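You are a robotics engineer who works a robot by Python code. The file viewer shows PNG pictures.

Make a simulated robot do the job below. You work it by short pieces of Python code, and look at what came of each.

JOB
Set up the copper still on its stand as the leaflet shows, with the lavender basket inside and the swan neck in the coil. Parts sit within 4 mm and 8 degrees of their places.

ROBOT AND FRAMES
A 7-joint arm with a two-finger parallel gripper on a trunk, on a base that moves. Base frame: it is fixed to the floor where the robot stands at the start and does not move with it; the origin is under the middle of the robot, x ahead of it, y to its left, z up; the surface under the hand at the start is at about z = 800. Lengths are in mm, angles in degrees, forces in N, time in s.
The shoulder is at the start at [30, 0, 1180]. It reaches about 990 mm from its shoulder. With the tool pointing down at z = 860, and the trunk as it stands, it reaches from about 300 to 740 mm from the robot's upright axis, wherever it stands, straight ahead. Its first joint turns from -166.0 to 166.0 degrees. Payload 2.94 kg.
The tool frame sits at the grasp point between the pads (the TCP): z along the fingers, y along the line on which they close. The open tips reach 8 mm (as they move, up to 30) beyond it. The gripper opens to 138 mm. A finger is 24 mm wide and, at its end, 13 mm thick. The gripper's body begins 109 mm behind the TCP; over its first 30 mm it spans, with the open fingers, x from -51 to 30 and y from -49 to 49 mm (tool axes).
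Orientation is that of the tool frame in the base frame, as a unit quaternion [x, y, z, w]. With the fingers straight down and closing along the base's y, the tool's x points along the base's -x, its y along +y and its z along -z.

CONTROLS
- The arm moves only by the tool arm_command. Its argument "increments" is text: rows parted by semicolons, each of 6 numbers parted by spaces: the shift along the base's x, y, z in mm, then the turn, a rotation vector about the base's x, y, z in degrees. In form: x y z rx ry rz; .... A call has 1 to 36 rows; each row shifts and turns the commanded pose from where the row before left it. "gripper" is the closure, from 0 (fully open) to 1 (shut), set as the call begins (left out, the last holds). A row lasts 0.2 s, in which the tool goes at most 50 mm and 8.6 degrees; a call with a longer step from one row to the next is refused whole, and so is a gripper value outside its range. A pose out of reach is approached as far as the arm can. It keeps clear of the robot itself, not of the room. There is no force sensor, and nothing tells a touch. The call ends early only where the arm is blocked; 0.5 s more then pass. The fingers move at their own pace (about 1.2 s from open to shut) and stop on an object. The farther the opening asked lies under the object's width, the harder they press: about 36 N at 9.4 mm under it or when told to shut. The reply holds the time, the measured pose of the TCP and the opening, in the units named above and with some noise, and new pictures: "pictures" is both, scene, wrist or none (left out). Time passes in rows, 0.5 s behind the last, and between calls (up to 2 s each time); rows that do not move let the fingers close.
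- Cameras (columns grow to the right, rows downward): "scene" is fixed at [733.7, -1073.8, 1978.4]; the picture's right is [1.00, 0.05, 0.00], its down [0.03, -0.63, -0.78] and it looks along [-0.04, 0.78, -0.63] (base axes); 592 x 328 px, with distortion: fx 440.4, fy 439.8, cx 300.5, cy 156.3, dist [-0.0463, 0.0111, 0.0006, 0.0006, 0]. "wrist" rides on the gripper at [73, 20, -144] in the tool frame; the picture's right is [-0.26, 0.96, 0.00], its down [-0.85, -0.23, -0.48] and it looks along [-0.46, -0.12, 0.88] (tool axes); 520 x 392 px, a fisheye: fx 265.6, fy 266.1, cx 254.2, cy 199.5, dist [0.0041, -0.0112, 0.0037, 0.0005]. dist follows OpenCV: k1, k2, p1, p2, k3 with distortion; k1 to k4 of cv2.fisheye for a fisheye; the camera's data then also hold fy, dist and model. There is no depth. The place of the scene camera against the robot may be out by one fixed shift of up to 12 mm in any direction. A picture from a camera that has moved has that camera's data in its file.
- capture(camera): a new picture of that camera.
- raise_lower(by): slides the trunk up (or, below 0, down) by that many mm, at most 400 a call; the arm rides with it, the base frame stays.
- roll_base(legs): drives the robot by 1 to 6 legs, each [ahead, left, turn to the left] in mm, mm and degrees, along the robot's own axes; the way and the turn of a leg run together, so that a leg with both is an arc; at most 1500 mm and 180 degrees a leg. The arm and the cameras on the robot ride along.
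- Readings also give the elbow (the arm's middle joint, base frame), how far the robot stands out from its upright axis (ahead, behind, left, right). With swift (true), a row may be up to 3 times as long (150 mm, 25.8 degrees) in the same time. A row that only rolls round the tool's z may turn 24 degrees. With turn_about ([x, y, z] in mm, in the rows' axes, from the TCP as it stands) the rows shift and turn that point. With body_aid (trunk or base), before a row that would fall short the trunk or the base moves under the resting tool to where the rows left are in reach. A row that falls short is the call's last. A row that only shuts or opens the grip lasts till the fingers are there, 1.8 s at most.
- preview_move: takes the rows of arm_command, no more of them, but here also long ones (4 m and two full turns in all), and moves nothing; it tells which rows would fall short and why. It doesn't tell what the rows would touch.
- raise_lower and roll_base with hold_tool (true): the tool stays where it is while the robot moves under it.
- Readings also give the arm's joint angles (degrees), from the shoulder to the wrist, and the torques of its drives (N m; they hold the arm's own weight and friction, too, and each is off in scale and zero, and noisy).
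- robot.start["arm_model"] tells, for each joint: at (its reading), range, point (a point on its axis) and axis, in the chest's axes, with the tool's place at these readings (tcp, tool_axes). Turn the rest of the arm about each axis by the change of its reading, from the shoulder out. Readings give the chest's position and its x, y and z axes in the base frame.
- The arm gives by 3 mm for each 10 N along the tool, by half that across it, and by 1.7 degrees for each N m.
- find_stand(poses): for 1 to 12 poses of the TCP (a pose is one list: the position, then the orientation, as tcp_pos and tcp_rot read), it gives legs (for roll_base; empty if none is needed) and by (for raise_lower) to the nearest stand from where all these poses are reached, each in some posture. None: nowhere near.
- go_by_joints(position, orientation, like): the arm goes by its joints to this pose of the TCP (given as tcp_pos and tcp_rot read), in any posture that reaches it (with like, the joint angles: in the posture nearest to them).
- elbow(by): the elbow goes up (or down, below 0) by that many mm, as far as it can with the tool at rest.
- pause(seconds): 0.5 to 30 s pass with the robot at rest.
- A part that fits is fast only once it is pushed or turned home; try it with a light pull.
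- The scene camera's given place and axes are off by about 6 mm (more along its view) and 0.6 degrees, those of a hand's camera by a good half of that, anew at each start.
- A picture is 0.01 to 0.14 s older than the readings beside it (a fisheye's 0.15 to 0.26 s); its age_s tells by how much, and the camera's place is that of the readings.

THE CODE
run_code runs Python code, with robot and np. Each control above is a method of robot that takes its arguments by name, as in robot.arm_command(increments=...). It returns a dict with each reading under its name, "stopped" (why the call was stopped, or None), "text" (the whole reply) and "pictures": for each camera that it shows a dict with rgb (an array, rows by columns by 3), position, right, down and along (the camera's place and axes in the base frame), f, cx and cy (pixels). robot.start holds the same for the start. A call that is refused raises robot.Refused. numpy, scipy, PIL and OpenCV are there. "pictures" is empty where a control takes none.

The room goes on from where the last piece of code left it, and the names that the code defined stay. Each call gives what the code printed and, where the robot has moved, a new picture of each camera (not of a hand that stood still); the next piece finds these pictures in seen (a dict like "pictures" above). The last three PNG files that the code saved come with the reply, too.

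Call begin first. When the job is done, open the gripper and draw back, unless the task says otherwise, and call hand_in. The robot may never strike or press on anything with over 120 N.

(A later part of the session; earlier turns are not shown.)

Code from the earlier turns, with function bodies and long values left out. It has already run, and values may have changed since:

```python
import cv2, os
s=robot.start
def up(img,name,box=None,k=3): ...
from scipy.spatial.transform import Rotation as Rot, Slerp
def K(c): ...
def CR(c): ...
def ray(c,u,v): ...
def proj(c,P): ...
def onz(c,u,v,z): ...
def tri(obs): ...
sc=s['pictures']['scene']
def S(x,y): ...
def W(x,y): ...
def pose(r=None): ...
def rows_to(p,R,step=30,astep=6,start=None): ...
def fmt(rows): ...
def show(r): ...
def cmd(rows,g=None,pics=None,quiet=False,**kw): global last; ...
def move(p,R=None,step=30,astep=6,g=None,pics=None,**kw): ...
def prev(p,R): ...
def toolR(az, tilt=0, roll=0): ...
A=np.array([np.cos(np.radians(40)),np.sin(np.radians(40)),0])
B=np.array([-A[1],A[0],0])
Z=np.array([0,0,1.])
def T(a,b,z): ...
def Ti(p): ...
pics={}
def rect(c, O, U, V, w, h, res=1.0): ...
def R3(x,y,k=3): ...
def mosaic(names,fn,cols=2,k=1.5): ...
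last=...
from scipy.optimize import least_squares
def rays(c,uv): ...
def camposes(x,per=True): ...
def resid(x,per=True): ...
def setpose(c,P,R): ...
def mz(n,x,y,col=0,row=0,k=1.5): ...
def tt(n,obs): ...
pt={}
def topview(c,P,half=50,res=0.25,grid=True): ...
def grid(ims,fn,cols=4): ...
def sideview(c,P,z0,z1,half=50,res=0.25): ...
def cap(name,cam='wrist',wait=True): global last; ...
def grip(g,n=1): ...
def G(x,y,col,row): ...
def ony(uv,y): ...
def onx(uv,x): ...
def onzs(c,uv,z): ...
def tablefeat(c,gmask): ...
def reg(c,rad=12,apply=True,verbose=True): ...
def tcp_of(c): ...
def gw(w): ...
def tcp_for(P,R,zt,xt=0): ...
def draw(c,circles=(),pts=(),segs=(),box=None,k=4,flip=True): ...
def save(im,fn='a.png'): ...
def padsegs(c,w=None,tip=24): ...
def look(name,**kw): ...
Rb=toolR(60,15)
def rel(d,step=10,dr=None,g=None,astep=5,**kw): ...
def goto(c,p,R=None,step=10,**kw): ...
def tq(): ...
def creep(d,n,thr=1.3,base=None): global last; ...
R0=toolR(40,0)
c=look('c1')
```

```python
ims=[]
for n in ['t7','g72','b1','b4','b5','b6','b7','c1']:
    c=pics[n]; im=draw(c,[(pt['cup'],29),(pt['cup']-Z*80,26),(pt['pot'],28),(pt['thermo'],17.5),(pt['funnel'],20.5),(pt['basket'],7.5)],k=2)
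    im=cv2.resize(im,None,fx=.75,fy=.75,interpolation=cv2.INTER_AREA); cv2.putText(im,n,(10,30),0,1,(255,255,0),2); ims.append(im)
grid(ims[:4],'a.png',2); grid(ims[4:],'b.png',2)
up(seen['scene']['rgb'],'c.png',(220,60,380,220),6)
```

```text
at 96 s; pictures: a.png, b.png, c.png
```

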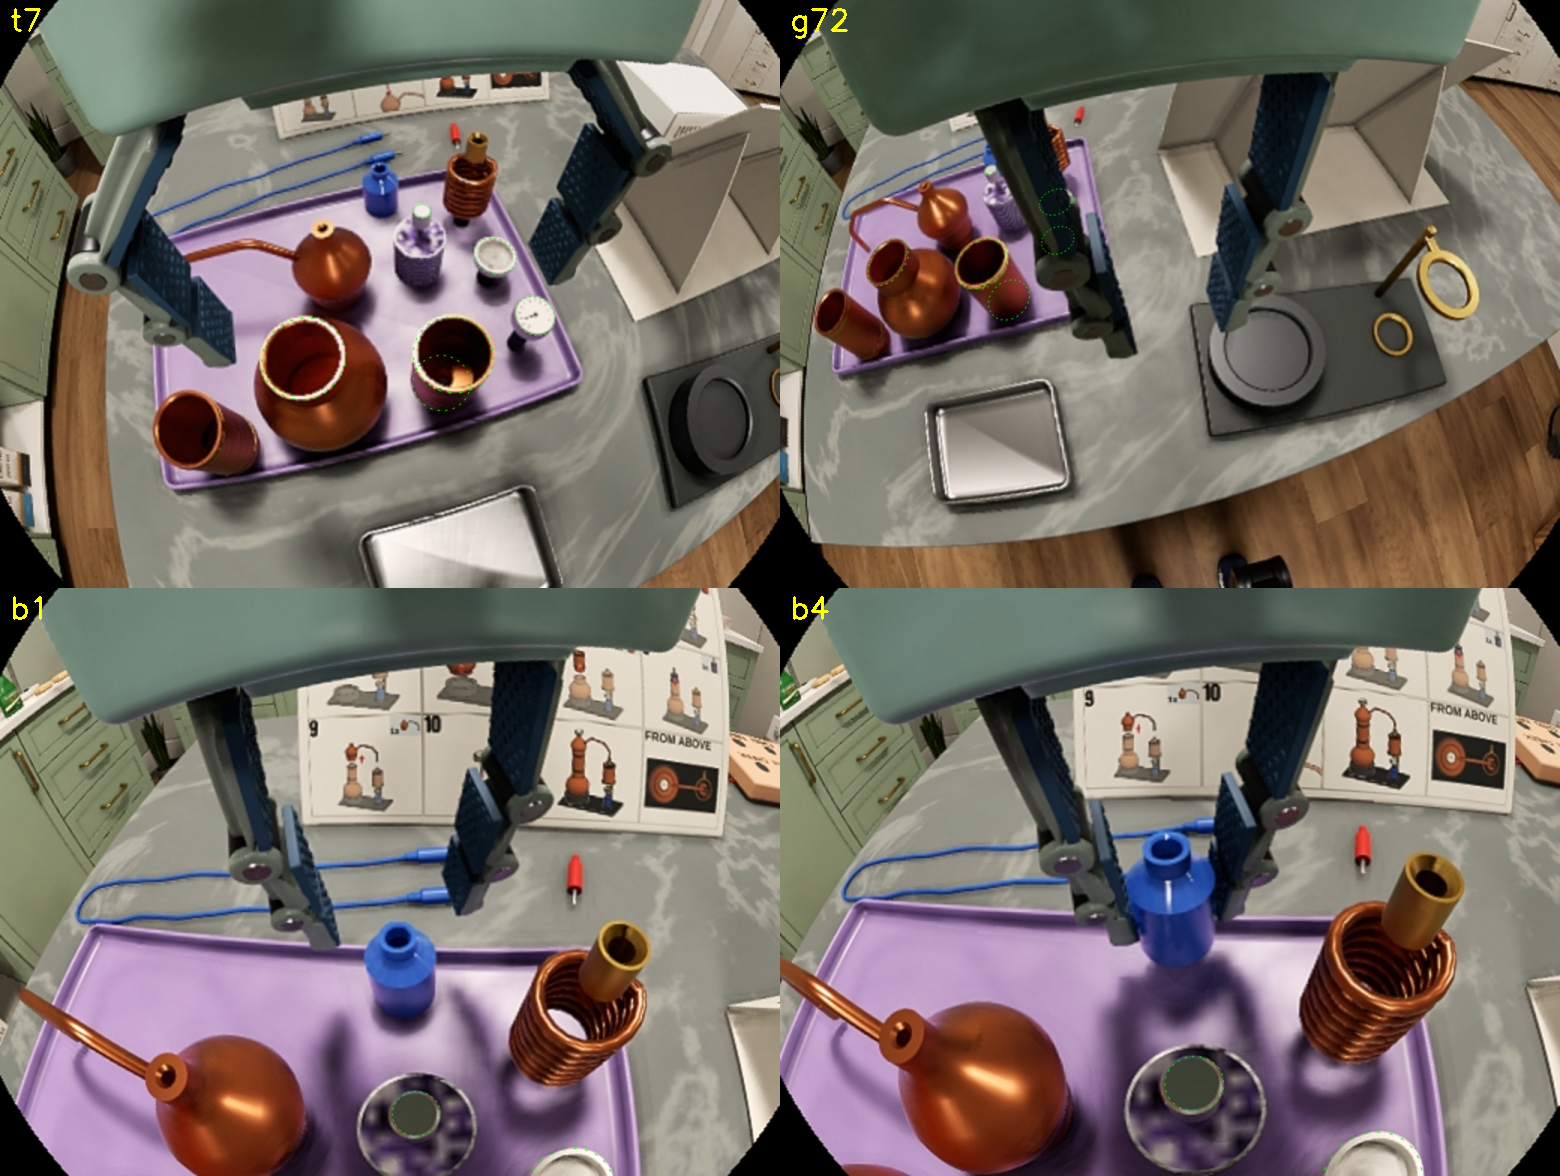

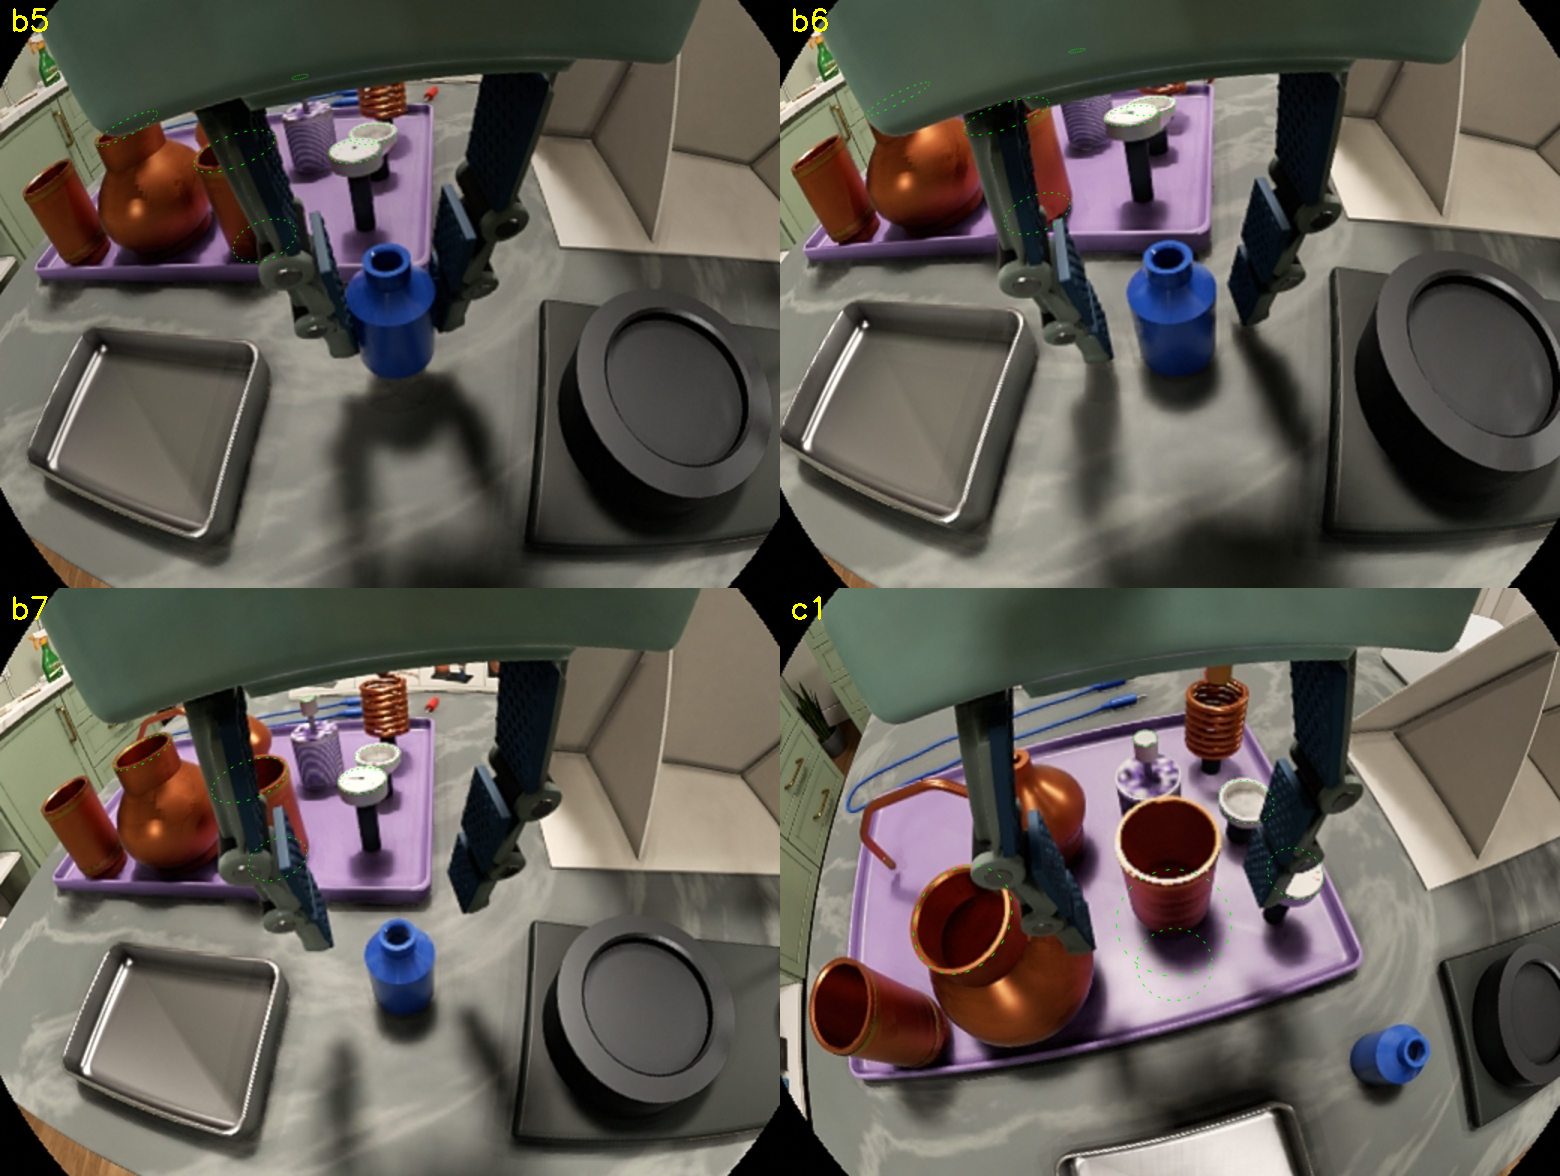

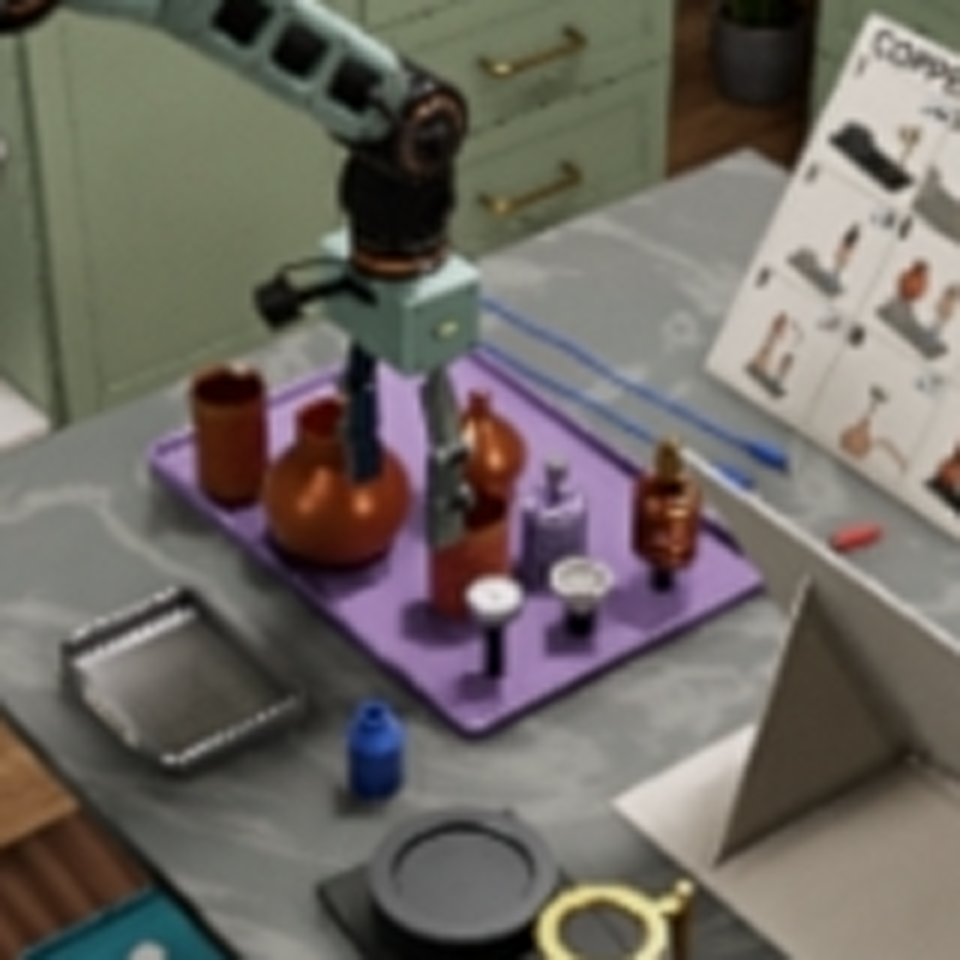

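```python
from scipy.ndimage import map_coordinates, gaussian_filter
def edgefit(cs,P,r,fit='xy',rng=2.5,iters=3,Rr=None,arc=None,verbose=True):
    if isinstance(cs,dict): cs=[cs]
    Rr=Rr or Rot.identity()
    th=np.linspace(0,2*np.pi,90,endpoint=False)
    U=Rr.apply(np.stack([np.cos(th),np.sin(th),0*th],1))
    x=np.r_[P,r].astype(float); idx=[i for i,k in enumerate('xyzr') if k in fit]
    for it in range(iters):
        obs=[]
        for c in cs:
            im=gaussian_filter(np.sqrt(c['rgb'].astype(float)),(0.5,0.5,0))
            q=proj(c,x[:3]+x[3]*U); t=np.roll(q,-1,0)-np.roll(q,1,0); n=np.stack([t[:,1],-t[:,0]],1); n/=np.linalg.norm(n,axis=1,keepdims=True)
            rg=rng if it==0 else max(1.2,rng*0.6**it)
            ss=np.arange(-rg-.5,rg+.51,0.1); Q=q[:,None]+n[:,None]*ss[None,:,None]
            V=np.stack([map_coordinates(im[...,k],[Q[...,1],Q[...,0]],order=3,mode='nearest') for k in range(3)],-1)
            g=np.linalg.norm(V[:,10:]-V[:,:-10],axis=2); j=g.argmax(1); ok=(j>0)&(j<g.shape[1]-1)&(g.max(1)>0.5)
            if arc is not None: ok&=arc(c,U)
            obs.append((c,ok,q+n*ss[5:-5][j][:,None],n))
        def f(v):
            y=x.copy(); y[idx]=v
            return np.concatenate([(((proj(c,y[:3]+y[3]*U)-e)*n).sum(1))[ok] for c,ok,e,n in obs])
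        o=least_squares(f,x[idx],loss='cauchy',f_scale=0.4); x[idx]=o.x
    if verbose: print('fit',Ti(x[:3]),'r %.2f'%x[3],'n',len(o.fun),'med %.2f'%np.median(abs(o.fun)))
    return x[:3],x[3]
P0=onz(c,*R3(598+180,384+120),888); print(Ti(P0))
Pc,r=edgefit(pics['c1'],P0,29,'xyr')
# refine the stand rings from the survey
sv=[pics[n] for n in ['s1','s2','s3','s4','s5','s6']]
near=lambda P:(lambda c,U:(U@((P-c['position'])*[1,1,0]))>-10)
HI,_=edgefit(sv,pt['hi'],34,'xyzr',1.5,arc=near(pt['hi']))
far=lambda P:(lambda c,U:(U@((P-c['position'])*[1,1,0]))<10)
HI2,_=edgefit(sv,pt['hi'],25.5,'xyzr',1.5,arc=far(pt['hi']))
LO_,_=edgefit([pics[n] for n in['s1','s6','g72']],pt['lo'],25.5,'xyzr',1.5,arc=near(pt['lo']))
HE,_=edgefit(sv,pt['heat'],57,'xyzr',1.5)
HE2,_=edgefit(sv,pt['heat'],43.5,'xyzr',1.2)
save(draw(pics['c1'],[(Pc,r),(Pc-Z*80,24)],segs=padsegs(pics['c1'],tip=21),box=(60,40,460,380),k=3))
```

```text
[ 729.98 -155.74  888.  ]
fit [ 730.25 -155.57  888.  ] r 27.93 n 70 med 0.27
fit [ 521.56 -552.74  940.69] r 33.85 n 272 med 0.12
fit [ 521.26 -552.89  940.83] r 25.46 n 241 med 0.31
fit [ 521.34 -552.94  825.02] r 25.03 n 139 med 0.10
fit [ 542.7  -399.51  850.05] r 56.40 n 519 med 0.11
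fit [ 543.09 -399.24  836.72] r 43.61 n 364 med 0.38
at 96 s; pictures: a.png
```

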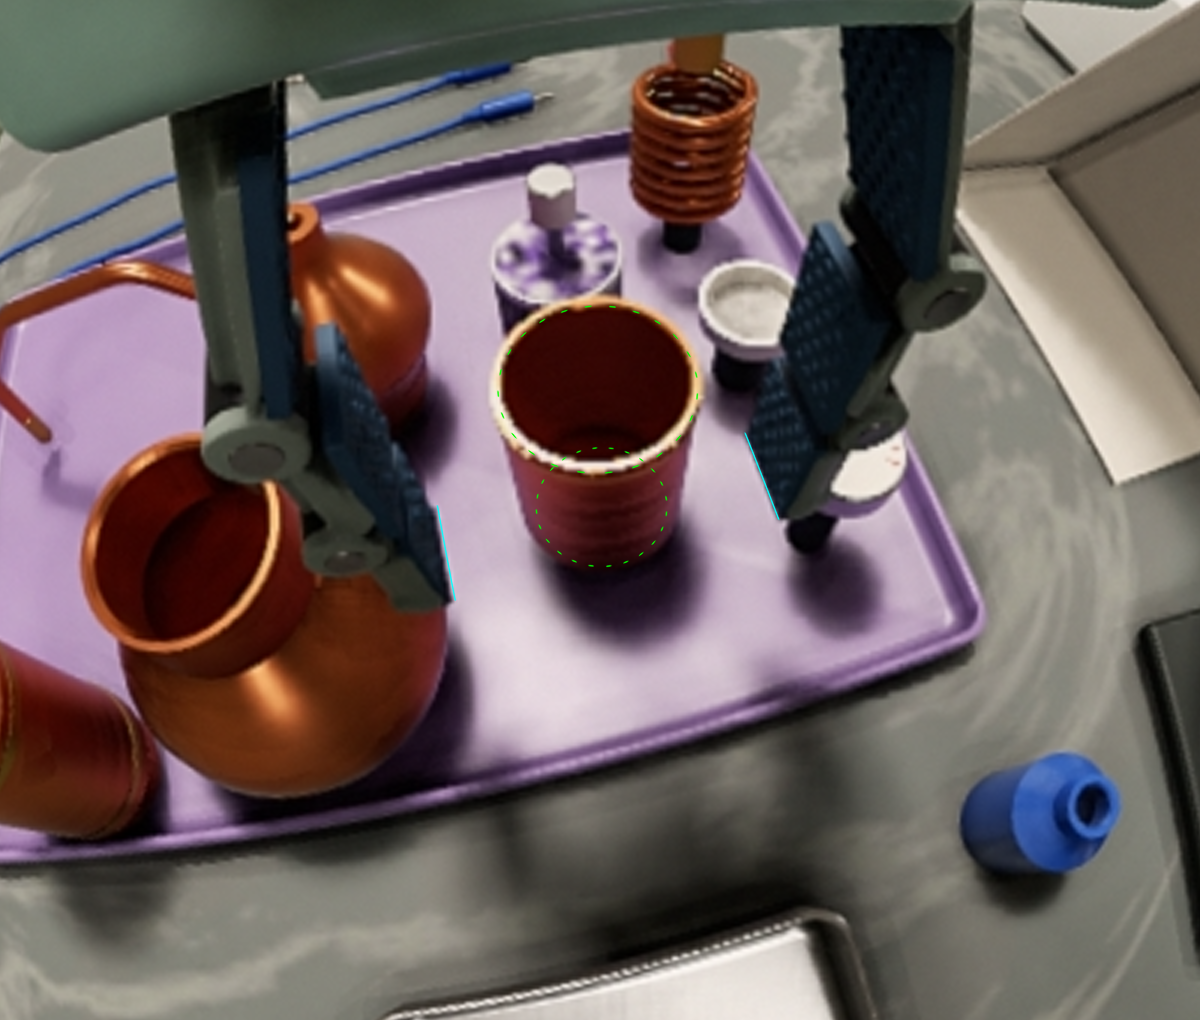

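```python
goto(pics['c1'],T(730.3,-155.6,927),R0,step=15,g=gw(72))
c=look('c2'); Pc,r=edgefit(c,Pc,28,'xyr')
goto(c,np.r_[Pc[:2],882],R0,step=10)
c=look('c3')
grip(gw(51),2); c=look('c4')
rel(Z*25,step=8); rel(Z*95,step=20); c=look('c5')
grid([draw(pics[n],box=(150,100,370,300),k=3) for n in('c3','c4','c5')],'a.png',3)
```

```text
t 97.7 tcp [658.2 349.4 927.3] z [0.001, -0.002, -1.0] x [-0.762, -0.647, 0.001] w 72.3 stop None q [-13.7, 50.3, -7.2, 76.6, 6.6, 53.5, 4.1]
reg 285 pts, shift [0.35 1.22 0.07] rot [-0.09  0.04 -0.03] err 0.32
tcp est [ 729.44 -155.62  927.02] read [ 728.81 -155.57  927.5 ] w 72.3
fit [ 730.14 -154.76  888.  ] r 27.98 n 65 med 0.23
t 99.6 tcp [660.2 351.6 883.1] z [0.003, -0.001, -1.0] x [-0.767, -0.641, -0.001] w 72.3 stop None q [-13.5, 54.9, -6.8, 75.9, 7.0, 49.6, 4.5]
reg 164 pts, shift [ 0.25 -0.03 -0.86] rot [-0.    0.06 -0.04] err 0.38
tcp est [ 732.08 -154.1   882.73] read [ 731.68 -155.1   883.2 ] w 72.3
t 101.0 tcp [660.2 351.6 883.4] z [0.001, -0.002, -1.0] x [-0.769, -0.64, 0.001] w 56.8 stop None q [-13.4, 54.9, -6.7, 75.7, 7.1, 49.9, 4.4]
reg 190 pts, shift [-0.29  1.19  1.11] rot [-0.01  0.04  0.04] err 0.35
tcp est [ 732.03 -154.04  882.88] read [ 731.75 -155.03  883.4 ] w 56.8
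t 102.7 tcp [659.7 351.8 907.6] z [0.001, -0.002, -1.0] x [-0.769, -0.64, 0.001] w 56.8 stop None q [-13.5, 52.4, -6.9, 76.0, 6.9, 52.0, 4.6]
t 104.2 tcp [ 659.5  350.5 1003.7] z [0.001, -0.002, -1.0] x [-0.769, -0.64, 0.001] w 56.8 stop None q [-13.7, 44.4, -7.4, 73.8, 5.8, 62.2, 5.2]
reg 362 pts, shift [ 0.14 -0.37  0.2 ] rot [-0.04 -0.03 -0.01] err 0.32
tcp est [ 730.64 -154.89 1004.12] read [ 730.27 -155.23 1004.  ] w 56.8
at 105 s; pictures: scene, wrist, a.png
```

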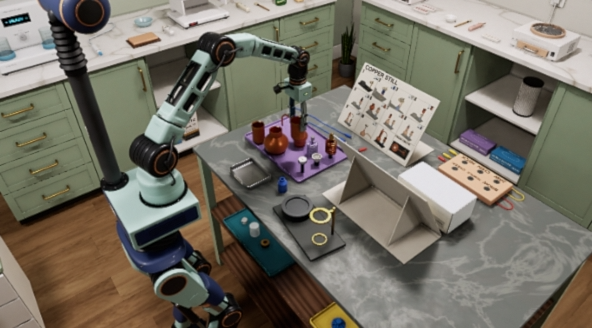

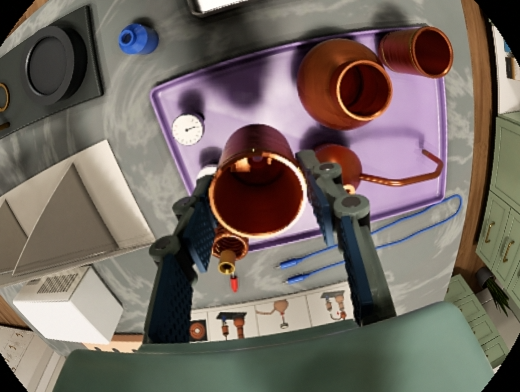

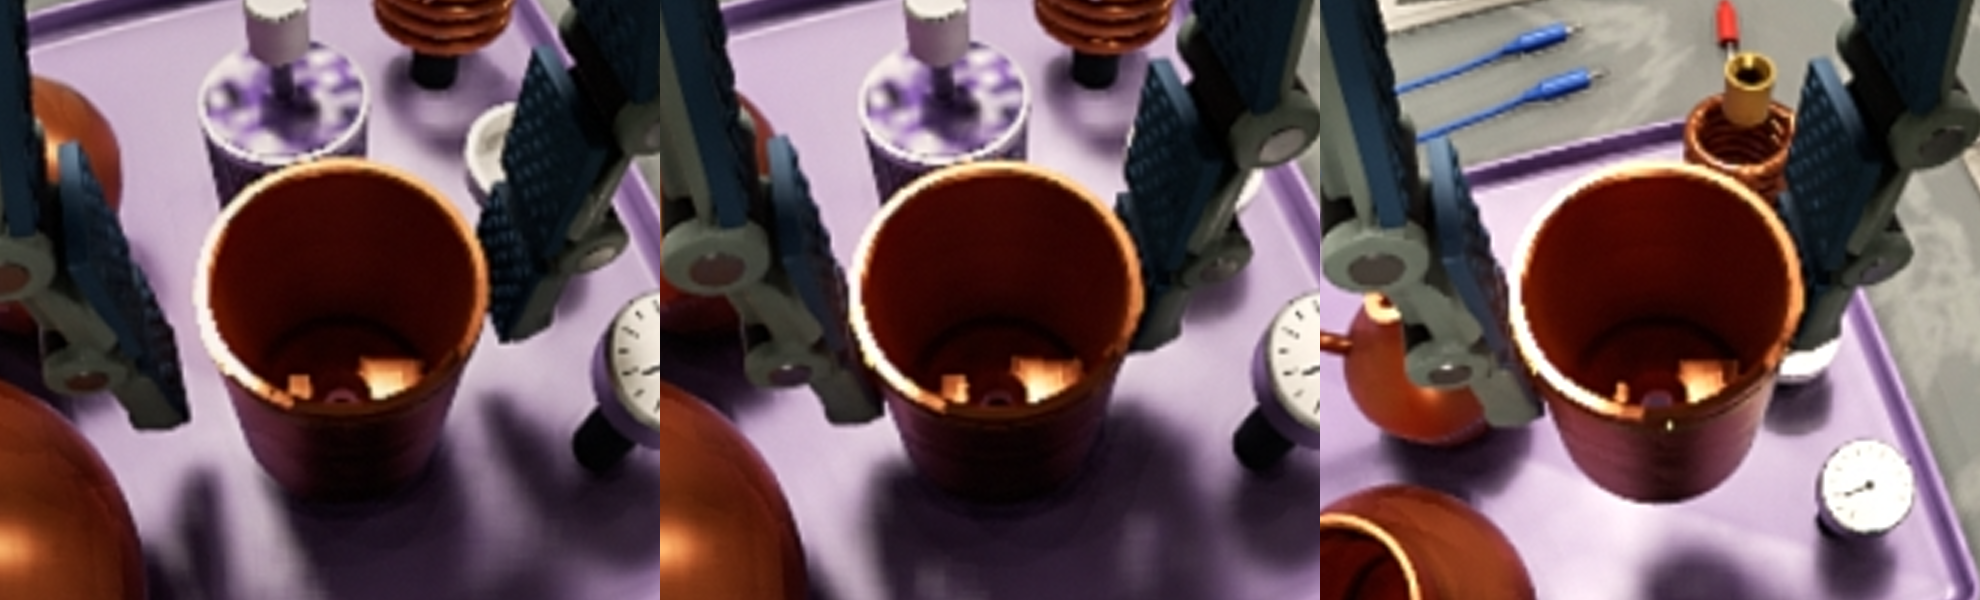

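```python
move(T(570,-120,1030),R0,step=30)
move(T(540,60,1020),R0,step=30)
move(T(540,60,900),R0,step=25)
c=look('c6'); save(draw(c,box=(60,40,460,380),k=3))
goto(c,T(540,60,886),R0,step=7)
b=creep(-Z*1.5,9)
```

```text
t 106.3 tcp [ 515.4  274.6 1029. ] z [0.001, -0.002, -1.0] x [-0.769, -0.64, 0.001] w 56.8 stop None q [-22.5, 21.3, -7.1, 108.8, 3.3, 50.1, 13.3]
t 108.2 tcp [ 374.1  395.3 1019.2] z [-0.005, 0.007, -1.0] x [-0.765, -0.645, -0.001] w 56.8 stop None q [-39.5, 28.9, -2.3, 98.3, 1.9, 52.4, 35.5]
t 109.7 tcp [376.2 389.7 901.4] z [0.0, 0.0, -1.0] x [-0.765, -0.645, -0.0] w 56.8 stop None q [-39.2, 40.5, -2.1, 101.5, 1.9, 38.0, 35.2]
reg 107 pts, shift [-0.72 -0.46 -0.64] rot [0.01 0.06 0.05] err 0.52
tcp est [537.61  56.77 901.47] read [538.33  56.61 901.5 ] w 56.8
t 111.1 tcp [376.3 393.7 884.6] z [0.003, -0.001, -1.0] x [-0.769, -0.64, -0.001] w 56.8 stop None q [-39.5, 42.9, -2.1, 100.4, 2.1, 36.9, 35.9]
0 [541.47  59.72 884.3 ] [0. 0. 0. 0. 0. 0. 0.] 56.8
1 [540.47  62.26 880.6 ] [-0.14 -0.85 -0.37  0.34 -0.09 -0.02  0.01] 56.8
2 [542.1   61.41 880.6 ] [-0.07 -0.46  0.21  0.48 -0.06 -0.1   0.03] 56.8
3 [541.94  62.46 879.5 ] [ 0.23 -0.43  0.4   0.73  0.04  0.01 -0.07] 56.8
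4 [541.81  62.31 879.4 ] [-0.84  1.23  0.81  2.01  0.22  0.18  0.04] 56.8
5 [541.68  62.16 879.3 ] [-0.52  3.31 -0.14  3.23 -0.15  0.04  0.02] 56.8
touch
at 114 s; pictures: scene, wrist, a.png
```

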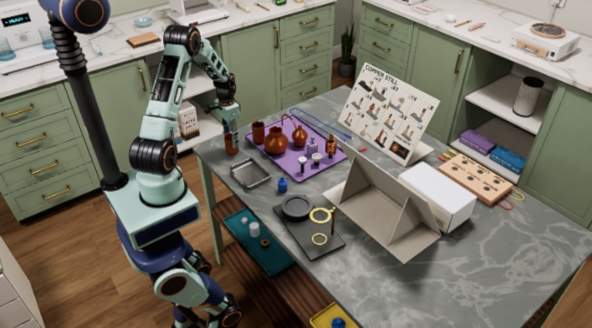

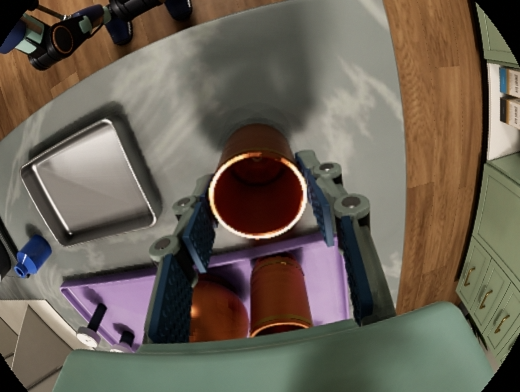

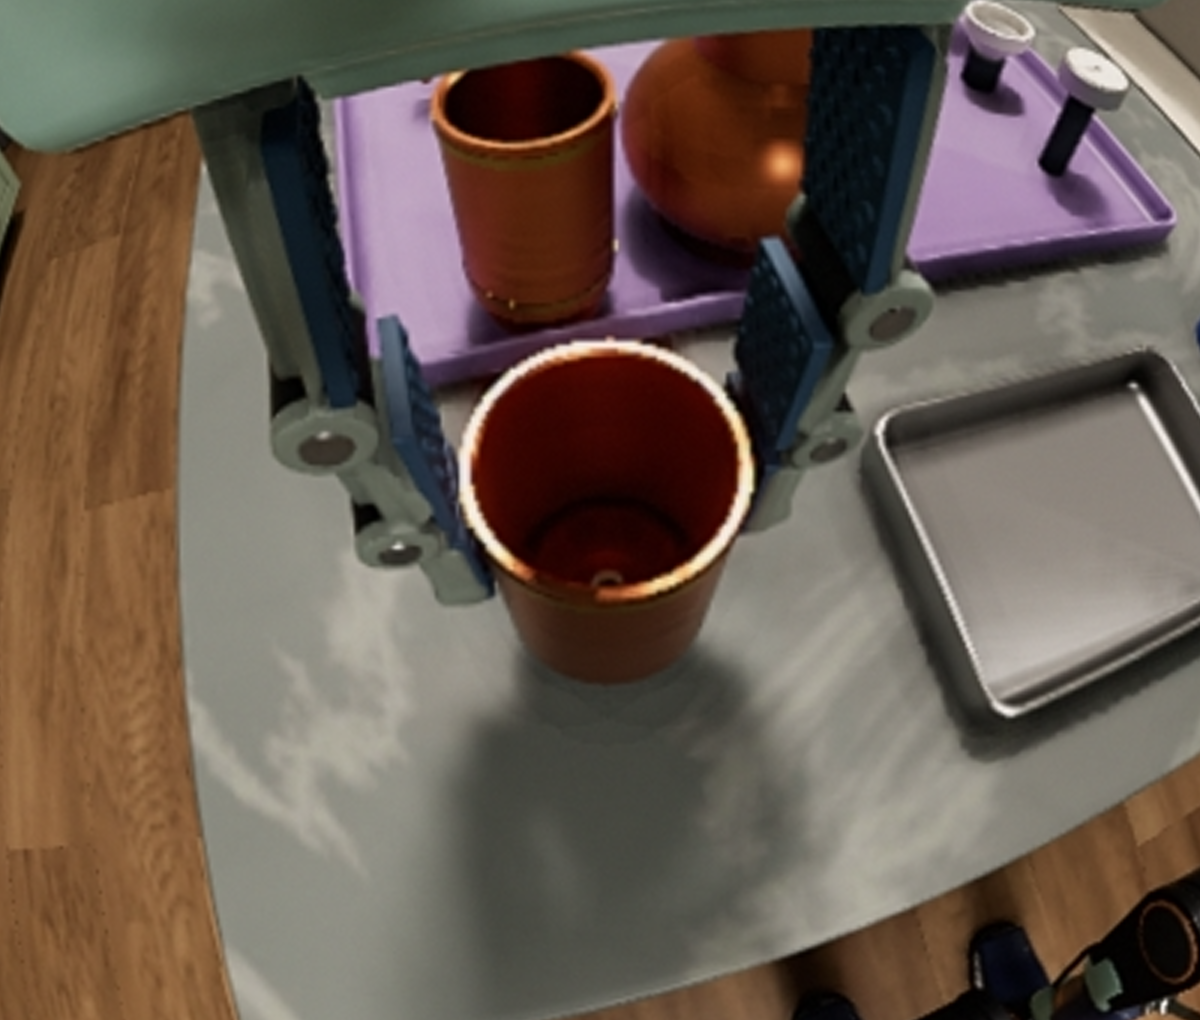

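```python
rel(Z*2); grip(gw(80),2); rel(Z*60,step=15); c=look('c7')
move(T(520,-100,1080),R0,step=30)
am=s['arm_model']; q0=np.array(am['at']); PT=np.array(am['point']); AX=np.array(am['axis']); AX/=np.linalg.norm(AX,axis=1,keepdims=True); RG=np.array(am['range'])
def fk(q,chest=None,full=False):
    cp,cR=chest or (np.array(last['chest position']),np.array(last['chest axes']).T)
    R=np.eye(3); t=np.zeros(3); pts=[]; axs=[]
    for i in range(7):
        pts.append(cp+cR@(R@PT[i]+t)); axs.append(cR@R@AX[i])
        Ri=Rot.from_rotvec(AX[i]*np.radians(q[i]-q0[i])).as_matrix()
        t=R@(PT[i]-Ri@PT[i])+t; R=R@Ri
    p=cp+cR@(R@np.array(am['tcp'])+t); Rt=cR@R@np.array(am['tool_axes']).T
    return (p,Rot.from_matrix(Rt),np.array(pts),np.array(axs)) if full else (p,Rot.from_matrix(Rt))
print(fk(last['joint angles'])[0],last['tcp_pos'])
def ik(p,R,qi,chest=None,w=0.02):
    def f(q):
        pp,RR=fk(q,chest); return np.r_[pp-p,(RR*R.inv()).as_rotvec(degrees=True)*4,(q-qi)*w]
    o=least_squares(f,np.clip(qi,RG[:,0]+3.1,RG[:,1]-3.1),bounds=(RG[:,0]+3,RG[:,1]-3),max_nfev=80); return o.x,np.linalg.norm(o.fun[:6])
def sideR(head,th): return toolR(40+head,90-th,180)
def iks(p,R,n=14,chest=None):
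    rs=np.random.RandomState(0); out=[]
    for i in range(n):
        qi=np.array([rs.uniform(-60,60),rs.uniform(10,70),rs.uniform(-70,70),100,rs.uniform(-150,150),rs.uniform(-70,70),rs.uniform(-150,150)])
        q,e=ik(p,R,qi,chest)
        if e<1: 
            P=fk(q,chest,True)[2]; print(np.round(q),'elbow',np.round(Ti(P[3])),'wrist',np.round(Ti(P[5]))); out.append(q)
    return out
for n,P,R in [('bottle',T(574,-263,835),sideR(0,28)),('funnel',T(775,-224,843),sideR(0,18)),('stand',T(521,-553,900),sideR(-20,18))]:
    print(n); iks(tcp_for(P,R,12),R,10)
```

```text
t 114.6 tcp [375.  395.2 880. ] z [0.003, 0.003, -1.0] x [-0.77, -0.638, -0.004] w 56.8 stop None q [-39.5, 43.5, -2.1, 100.5, 2.1, 35.9, 35.9]
t 115.6 tcp [374.6 394.7 878.2] z [-0.004, -0.006, -1.0] x [-0.771, -0.636, 0.007] w 79.6 stop None q [-39.1, 43.9, -1.8, 99.9, 2.4, 36.7, 35.6]
t 116.9 tcp [373.8 393.3 939.4] z [-0.004, -0.006, -1.0] x [-0.771, -0.636, 0.007] w 79.6 stop None q [-40.7, 37.1, -3.9, 99.9, 3.7, 43.4, 34.6]
reg 91 pts, shift [-1.31  2.02 -0.42] rot [0.06 0.14 0.11] err 0.39
tcp est [538.92  62.11 937.58] read [539.08  61.08 939.1 ] w 79.6
t 119.5 tcp [ 462.   259.4 1078.1] z [0.004, -0.001, -1.0] x [-0.765, -0.645, -0.003] w 79.6 stop None q [-28.5, 11.2, -7.6, 113.7, 1.5, 55.0, 19.3]
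[ 463.    260.45 1078.11] [462.0, 259.4, 1078.1]
bottle
funnel
[ 50.  97.  54. 115. -15. -66. 114.] elbow [ 385. -501. 1111.] wrist [ 505. -224.  931.]
[ -61.  102.  -57.  115. -161.   59.   73.] elbow [ 336.   44. 1083.] wrist [ 505. -224.  930.]
[ 22.  73.  26. 115.  -5. -74. 154.] elbow [ 470. -366. 1251.] wrist [ 505. -224.  931.]
[ 49.  96.  53. 115. -15. -67. 115.] elbow [ 388. -499. 1116.] wrist [ 505. -224.  931.]
[ 35.  81.  39. 115. -10. -71. 138.] elbow [ 443. -436. 1205.] wrist [ 505. -224.  931.]
[ 61. 115.  65. 115. -18. -60.  91.] elbow [ 318. -511. 1010.] wrist [ 505. -224.  931.]
[ -15.   68.  -11.  115.    7.  -73. -169.] elbow [ 476. -166. 1276.] wrist [ 505. -224.  931.]
[ -28.   73.  -25.  115.   11.  -71. -155.] elbow [ 457.  -93. 1254.] wrist [ 505. -224.  931.]
[ -60.  101.  -56.  115. -161.   59.   71.] elbow [ 340.   43. 1089.] wrist [ 505. -224.  930.]
stand
[125.  95.  52. 139. -28. -39.  99.] elbow [ -45. -551. 1121.] wrist [ 267. -461.  988.]
[ -21.  115.  -59.  139. -159.  104.   86.] elbow [ 447. -159. 1007.] wrist [ 267. -461.  988.]
[135. 110.  58. 139. -10. -33.  68.] elbow [ -80. -495. 1033.] wrist [ 267. -461.  988.]
[ 29.  65. -25. 139. 154. 100.  12.] elbow [ 424. -427. 1301.] wrist [ 267. -461.  988.]
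[ 58.  59.  -0. 139. -37. -86. 169.] elbow [ 306. -524. 1331.] wrist [ 267. -461.  988.]
[138. 115.  59. 139.  -3. -32.  58.] elbow [ -84. -475. 1007.] wrist [ 267. -461.  988.]
[  24.   67.  -29.  139.  -24. -103. -163.] elbow [ 442. -404. 1287.] wrist [ 267. -461.  988.]
[  30.   64.  -24.  139.  -27. -100. -169.] elbow [ 422. -430. 1302.] wrist [ 267. -461.  988.]
at 120 s; pictures: scene, wrist
```

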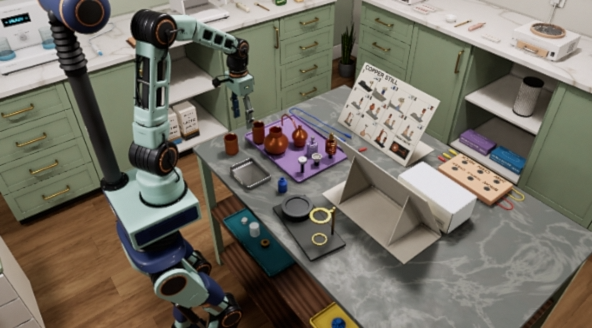

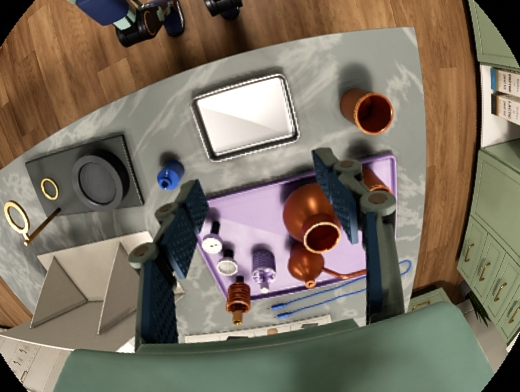

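```python
ims=[]
for c in [sc,pics['t9'],pics['t5']]:
    im=rect(c,T(500,700,0),-B,-A,1800,1500,3.4).copy()
    for (a,b),col in [((107,-244),(0,255,0)),((-50,-330),(255,0,0))]:
        cv2.circle(im,(int((700-b)/3.4),int((500-a)/3.4)),int(283/3.4),col,1)
    ims.append(im)
grid(ims,'a.png',3)
ch=(T(-50,-330,1178),np.array(last['chest axes']).T)
for n,P,R in [('bottle',T(574,-263,835),sideR(0,28)),('funnel',T(775,-224,843),sideR(0,18)),('stand',T(521,-553,900),sideR(-35,18)),('standb',T(521,-553,850),sideR(-35,28))]:
    for j3 in (0,25):
        q,e=ik(tcp_for(P,R,12),R,np.array([j3,60,j3,100,0,-60,150]),ch); print(n,np.round(q),round(e,2),np.round(Ti(fk(q,ch,True)[2][3])))
```

```text
bottle [  2.  63.  14. 121.  10. -67. 167.] 0.0 [ 316. -339. 1311.]
bottle [ 17.  69.  29. 121.   8. -69. 151.] 0.0 [ 314. -422. 1282.]
funnel [ -3.  77.  14.  79.  12. -50. 161.] 0.0 [ 338. -310. 1228.]
funnel [  8.  81.  29.  79.   7. -52. 147.] 0.01 [ 339. -366. 1206.]
stand [ 27.  60.  15. 127.  19. -81. 169.] 0.01 [ 275. -473. 1330.]
stand [ 35.  63.  24. 127.  16. -84. 161.] 0.0 [ 258. -516. 1316.]
standb [ 26.  60.  13. 124.  20. -69. 169.] 0.01 [ 278. -470. 1328.]
standb [ 35.  63.  23. 124.  19. -72. 160.] 0.0 [ 259. -517. 1313.]
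at 120 s; pictures: a.png
```

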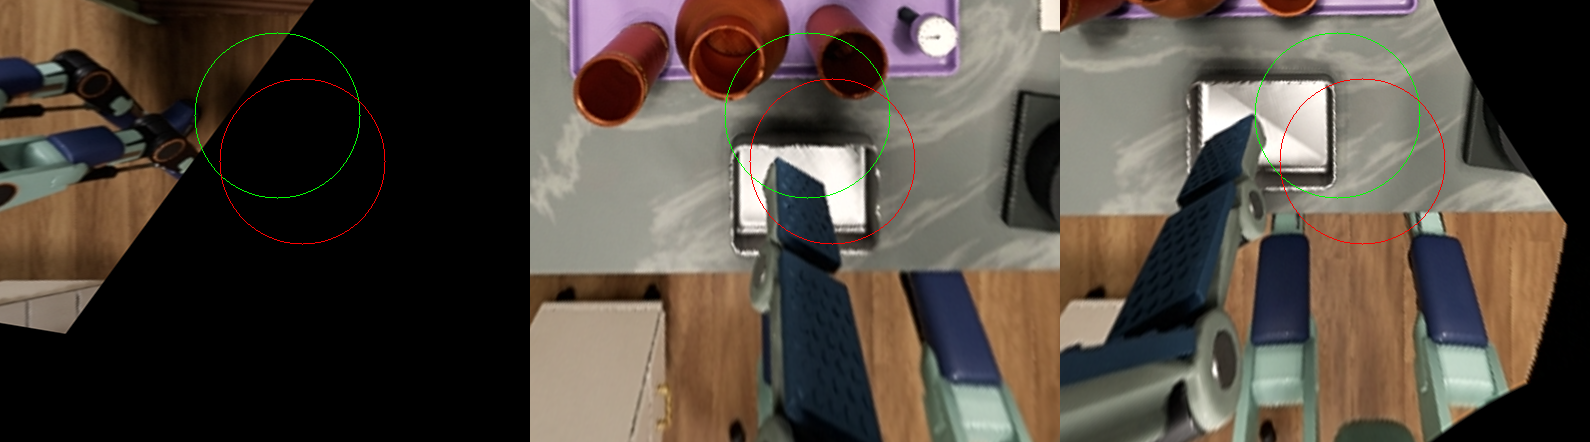

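```python
last=robot.roll_base(legs=[[-160,-85,0]]); print(last['robot x, y, heading'],Ti(last['chest position']),last['stopped'])
p=T(480,-265,1080); R=sideR(0,28)
q,e=ik(p,R,np.array([22,50,32,121,8,-69,148])); print(q,e)
last=robot.go_by_joints(position=p.tolist(),orientation=R.as_quat().tolist(),like=q.tolist()); show(last); print(Ti(last['elbow']))
c=look('sd0',rad=20)
```

```text
[167.8, -285.4, 39.2] [ -53.99 -324.78 1175.4 ] None
[ 37.36  20.18  55.58 144.    31.95 -44.83 148.61] 9.690540156244685
t 125.1 tcp [ 537.8  105.5 1079.6] z [0.676, 0.565, -0.472] x [0.361, 0.303, 0.882] w 79.6 stop None q [36.9, 20.1, 54.6, 146.0, 28.8, -47.2, 151.7]
[ 105.77 -392.78 1510.  ]
reg 140 pts, shift [ 1.94 -0.99  1.35] rot [0.17 0.03 0.06] err 0.27
tcp est [ 482.49 -266.06 1081.3 ] read [ 479.73 -264.95 1079.7 ] w 79.6
at 126 s; pictures: scene, wrist
```

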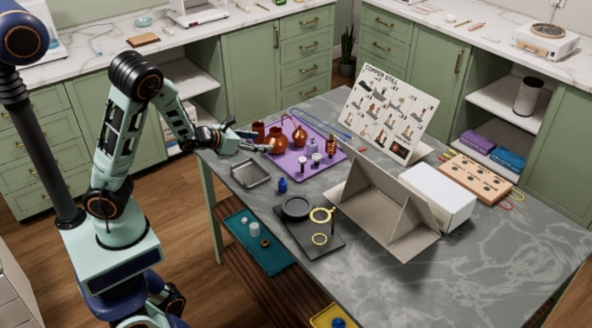

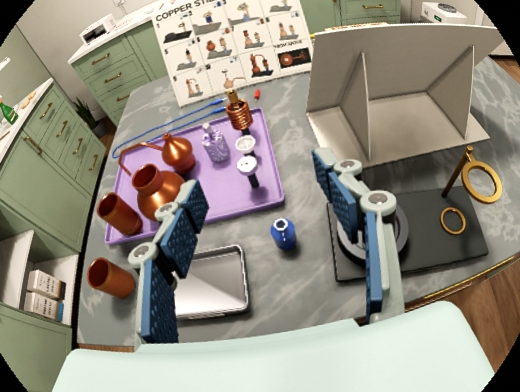

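```python
Rs=sideR(0,28)
prev(T(520,-263,900),Rs)
move(T(520,-263,950),Rs,step=25,g=gw(60)); c=look('sb1')
move(T(515,-263,862),Rs,step=20); c=look('sb2')
obs=[]
for n in ['b7','sb1','sb2']:
    P,r=edgefit(pics[n],T(574,-263,864),9.5,'xyr',3)
save(draw(c,[(T(574,-263,864),9.5),(T(574,-263,846.5),18.5),(T(574,-263,803),18.5),(pt['funnel'],20.5),(pt['thermo'],17.5)],segs=padsegs(c),flip=False,box=(130,20,400,300)))
```

```text
every row is in reach
t 127.3 tcp [567.1 132.  950.8] z [0.677, 0.567, -0.469] x [0.359, 0.302, 0.883] w 59.6 stop None q [25.9, 51.4, 40.4, 136.9, 16.0, -67.2, 146.6]
reg 125 pts, shift [2.86 0.53 0.6 ] rot [0.1  0.1  0.03] err 0.26
tcp est [ 521.58 -263.84  952.02] read [ 519.12 -263.28  951.  ] w 59.6
t 129.3 tcp [564.1 131.3 861.1] z [0.679, 0.57, -0.463] x [0.355, 0.296, 0.887] w 59.6 stop None q [22.4, 67.7, 33.3, 130.6, 6.5, -76.2, 147.3]
reg 126 pts, shift [ 3.09 -0.2   0.04] rot [0.12 0.1  0.01] err 0.28
tcp est [ 518.91 -263.16  862.5 ] read [ 516.52 -262.01  861.3 ] w 59.6
fit [ 573.56 -262.51  864.  ] r 9.39 n 77 med 0.18
fit [ 573.24 -262.78  864.  ] r 6.11 n 90 med 0.19
fit [ 576.66 -263.55  864.  ] r 9.87 n 52 med 0.27
at 130 s; pictures: scene, wrist, a.png
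```

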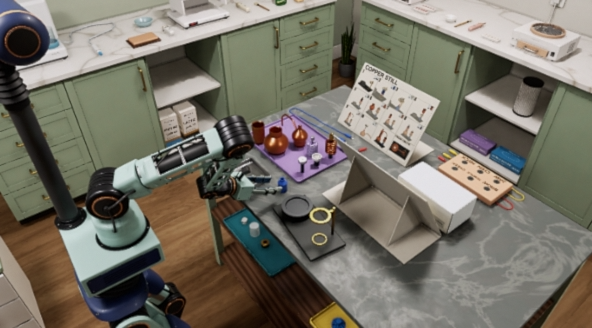

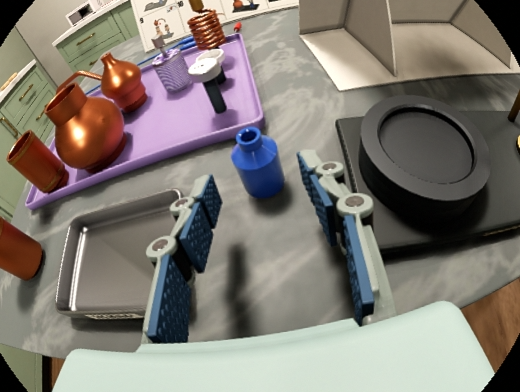

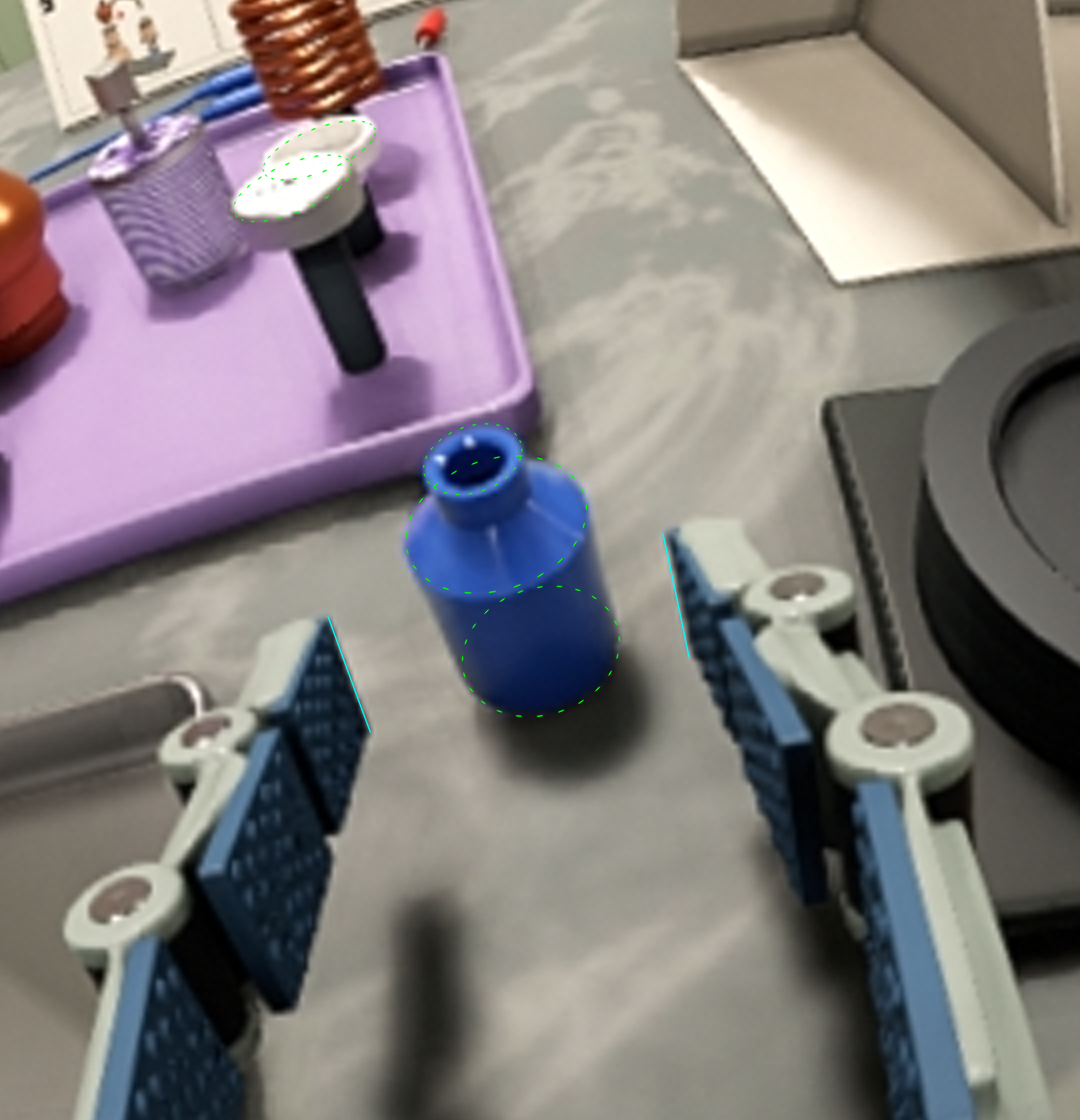

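```python
Pb=T(573.6,-262.8,839)
goto(c,tcp_for(Pb,Rs,11),Rs,step=10); c=look('sb3')
grip(gw(31),2); c=look('sb4')
rel(Z*20,step=7); c=look('sb5')
ims=[draw(pics[n],[(T(573.6,-262.8,863.7),9.5),(T(573.6,-262.8,846.5),18.5),(T(573.6,-262.8,803),18.5)],box=(150,100,370,300),k=3,flip=False) for n in('sb3','sb4','sb5')]
grid(ims,'a.png',3)
```

```text
t 131.2 tcp [597.7 159.4 842.9] z [0.676, 0.565, -0.472] x [0.361, 0.303, 0.882] w 59.6 stop None q [21.5, 69.9, 33.2, 121.6, 7.2, -69.1, 145.7]
reg 131 pts, shift [2.15 0.6  2.71] rot [ 0.09 -0.03 -0.07] err 0.27
tcp est [ 563.5  -261.37  844.49] read [ 560.48 -262.22  843.  ] w 59.6
t 132.6 tcp [597.9 159.4 843.2] z [0.677, 0.565, -0.472] x [0.362, 0.302, 0.882] w 37.2 stop None q [21.5, 69.9, 33.3, 121.6, 7.2, -69.1, 145.7]
reg 135 pts, shift [2.52 0.53 2.7 ] rot [ 0.03 -0.02 -0.04] err 0.29
tcp est [ 563.77 -261.49  844.55] read [ 560.48 -262.22  843.2 ] w 37.2
t 134.2 tcp [598.7 159.7 863.3] z [0.676, 0.565, -0.473] x [0.362, 0.304, 0.881] w 37.2 stop None q [22.3, 66.8, 34.6, 123.4, 8.9, -67.9, 145.2]
reg 145 pts, shift [3.53 1.1  0.57] rot [ 0.02  0.04 -0.04] err 0.29
tcp est [ 564.16 -262.    864.5 ] read [ 561.44 -262.63  863.4 ] w 37.2
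at 135 s; pictures: scene, wrist, a.png
```

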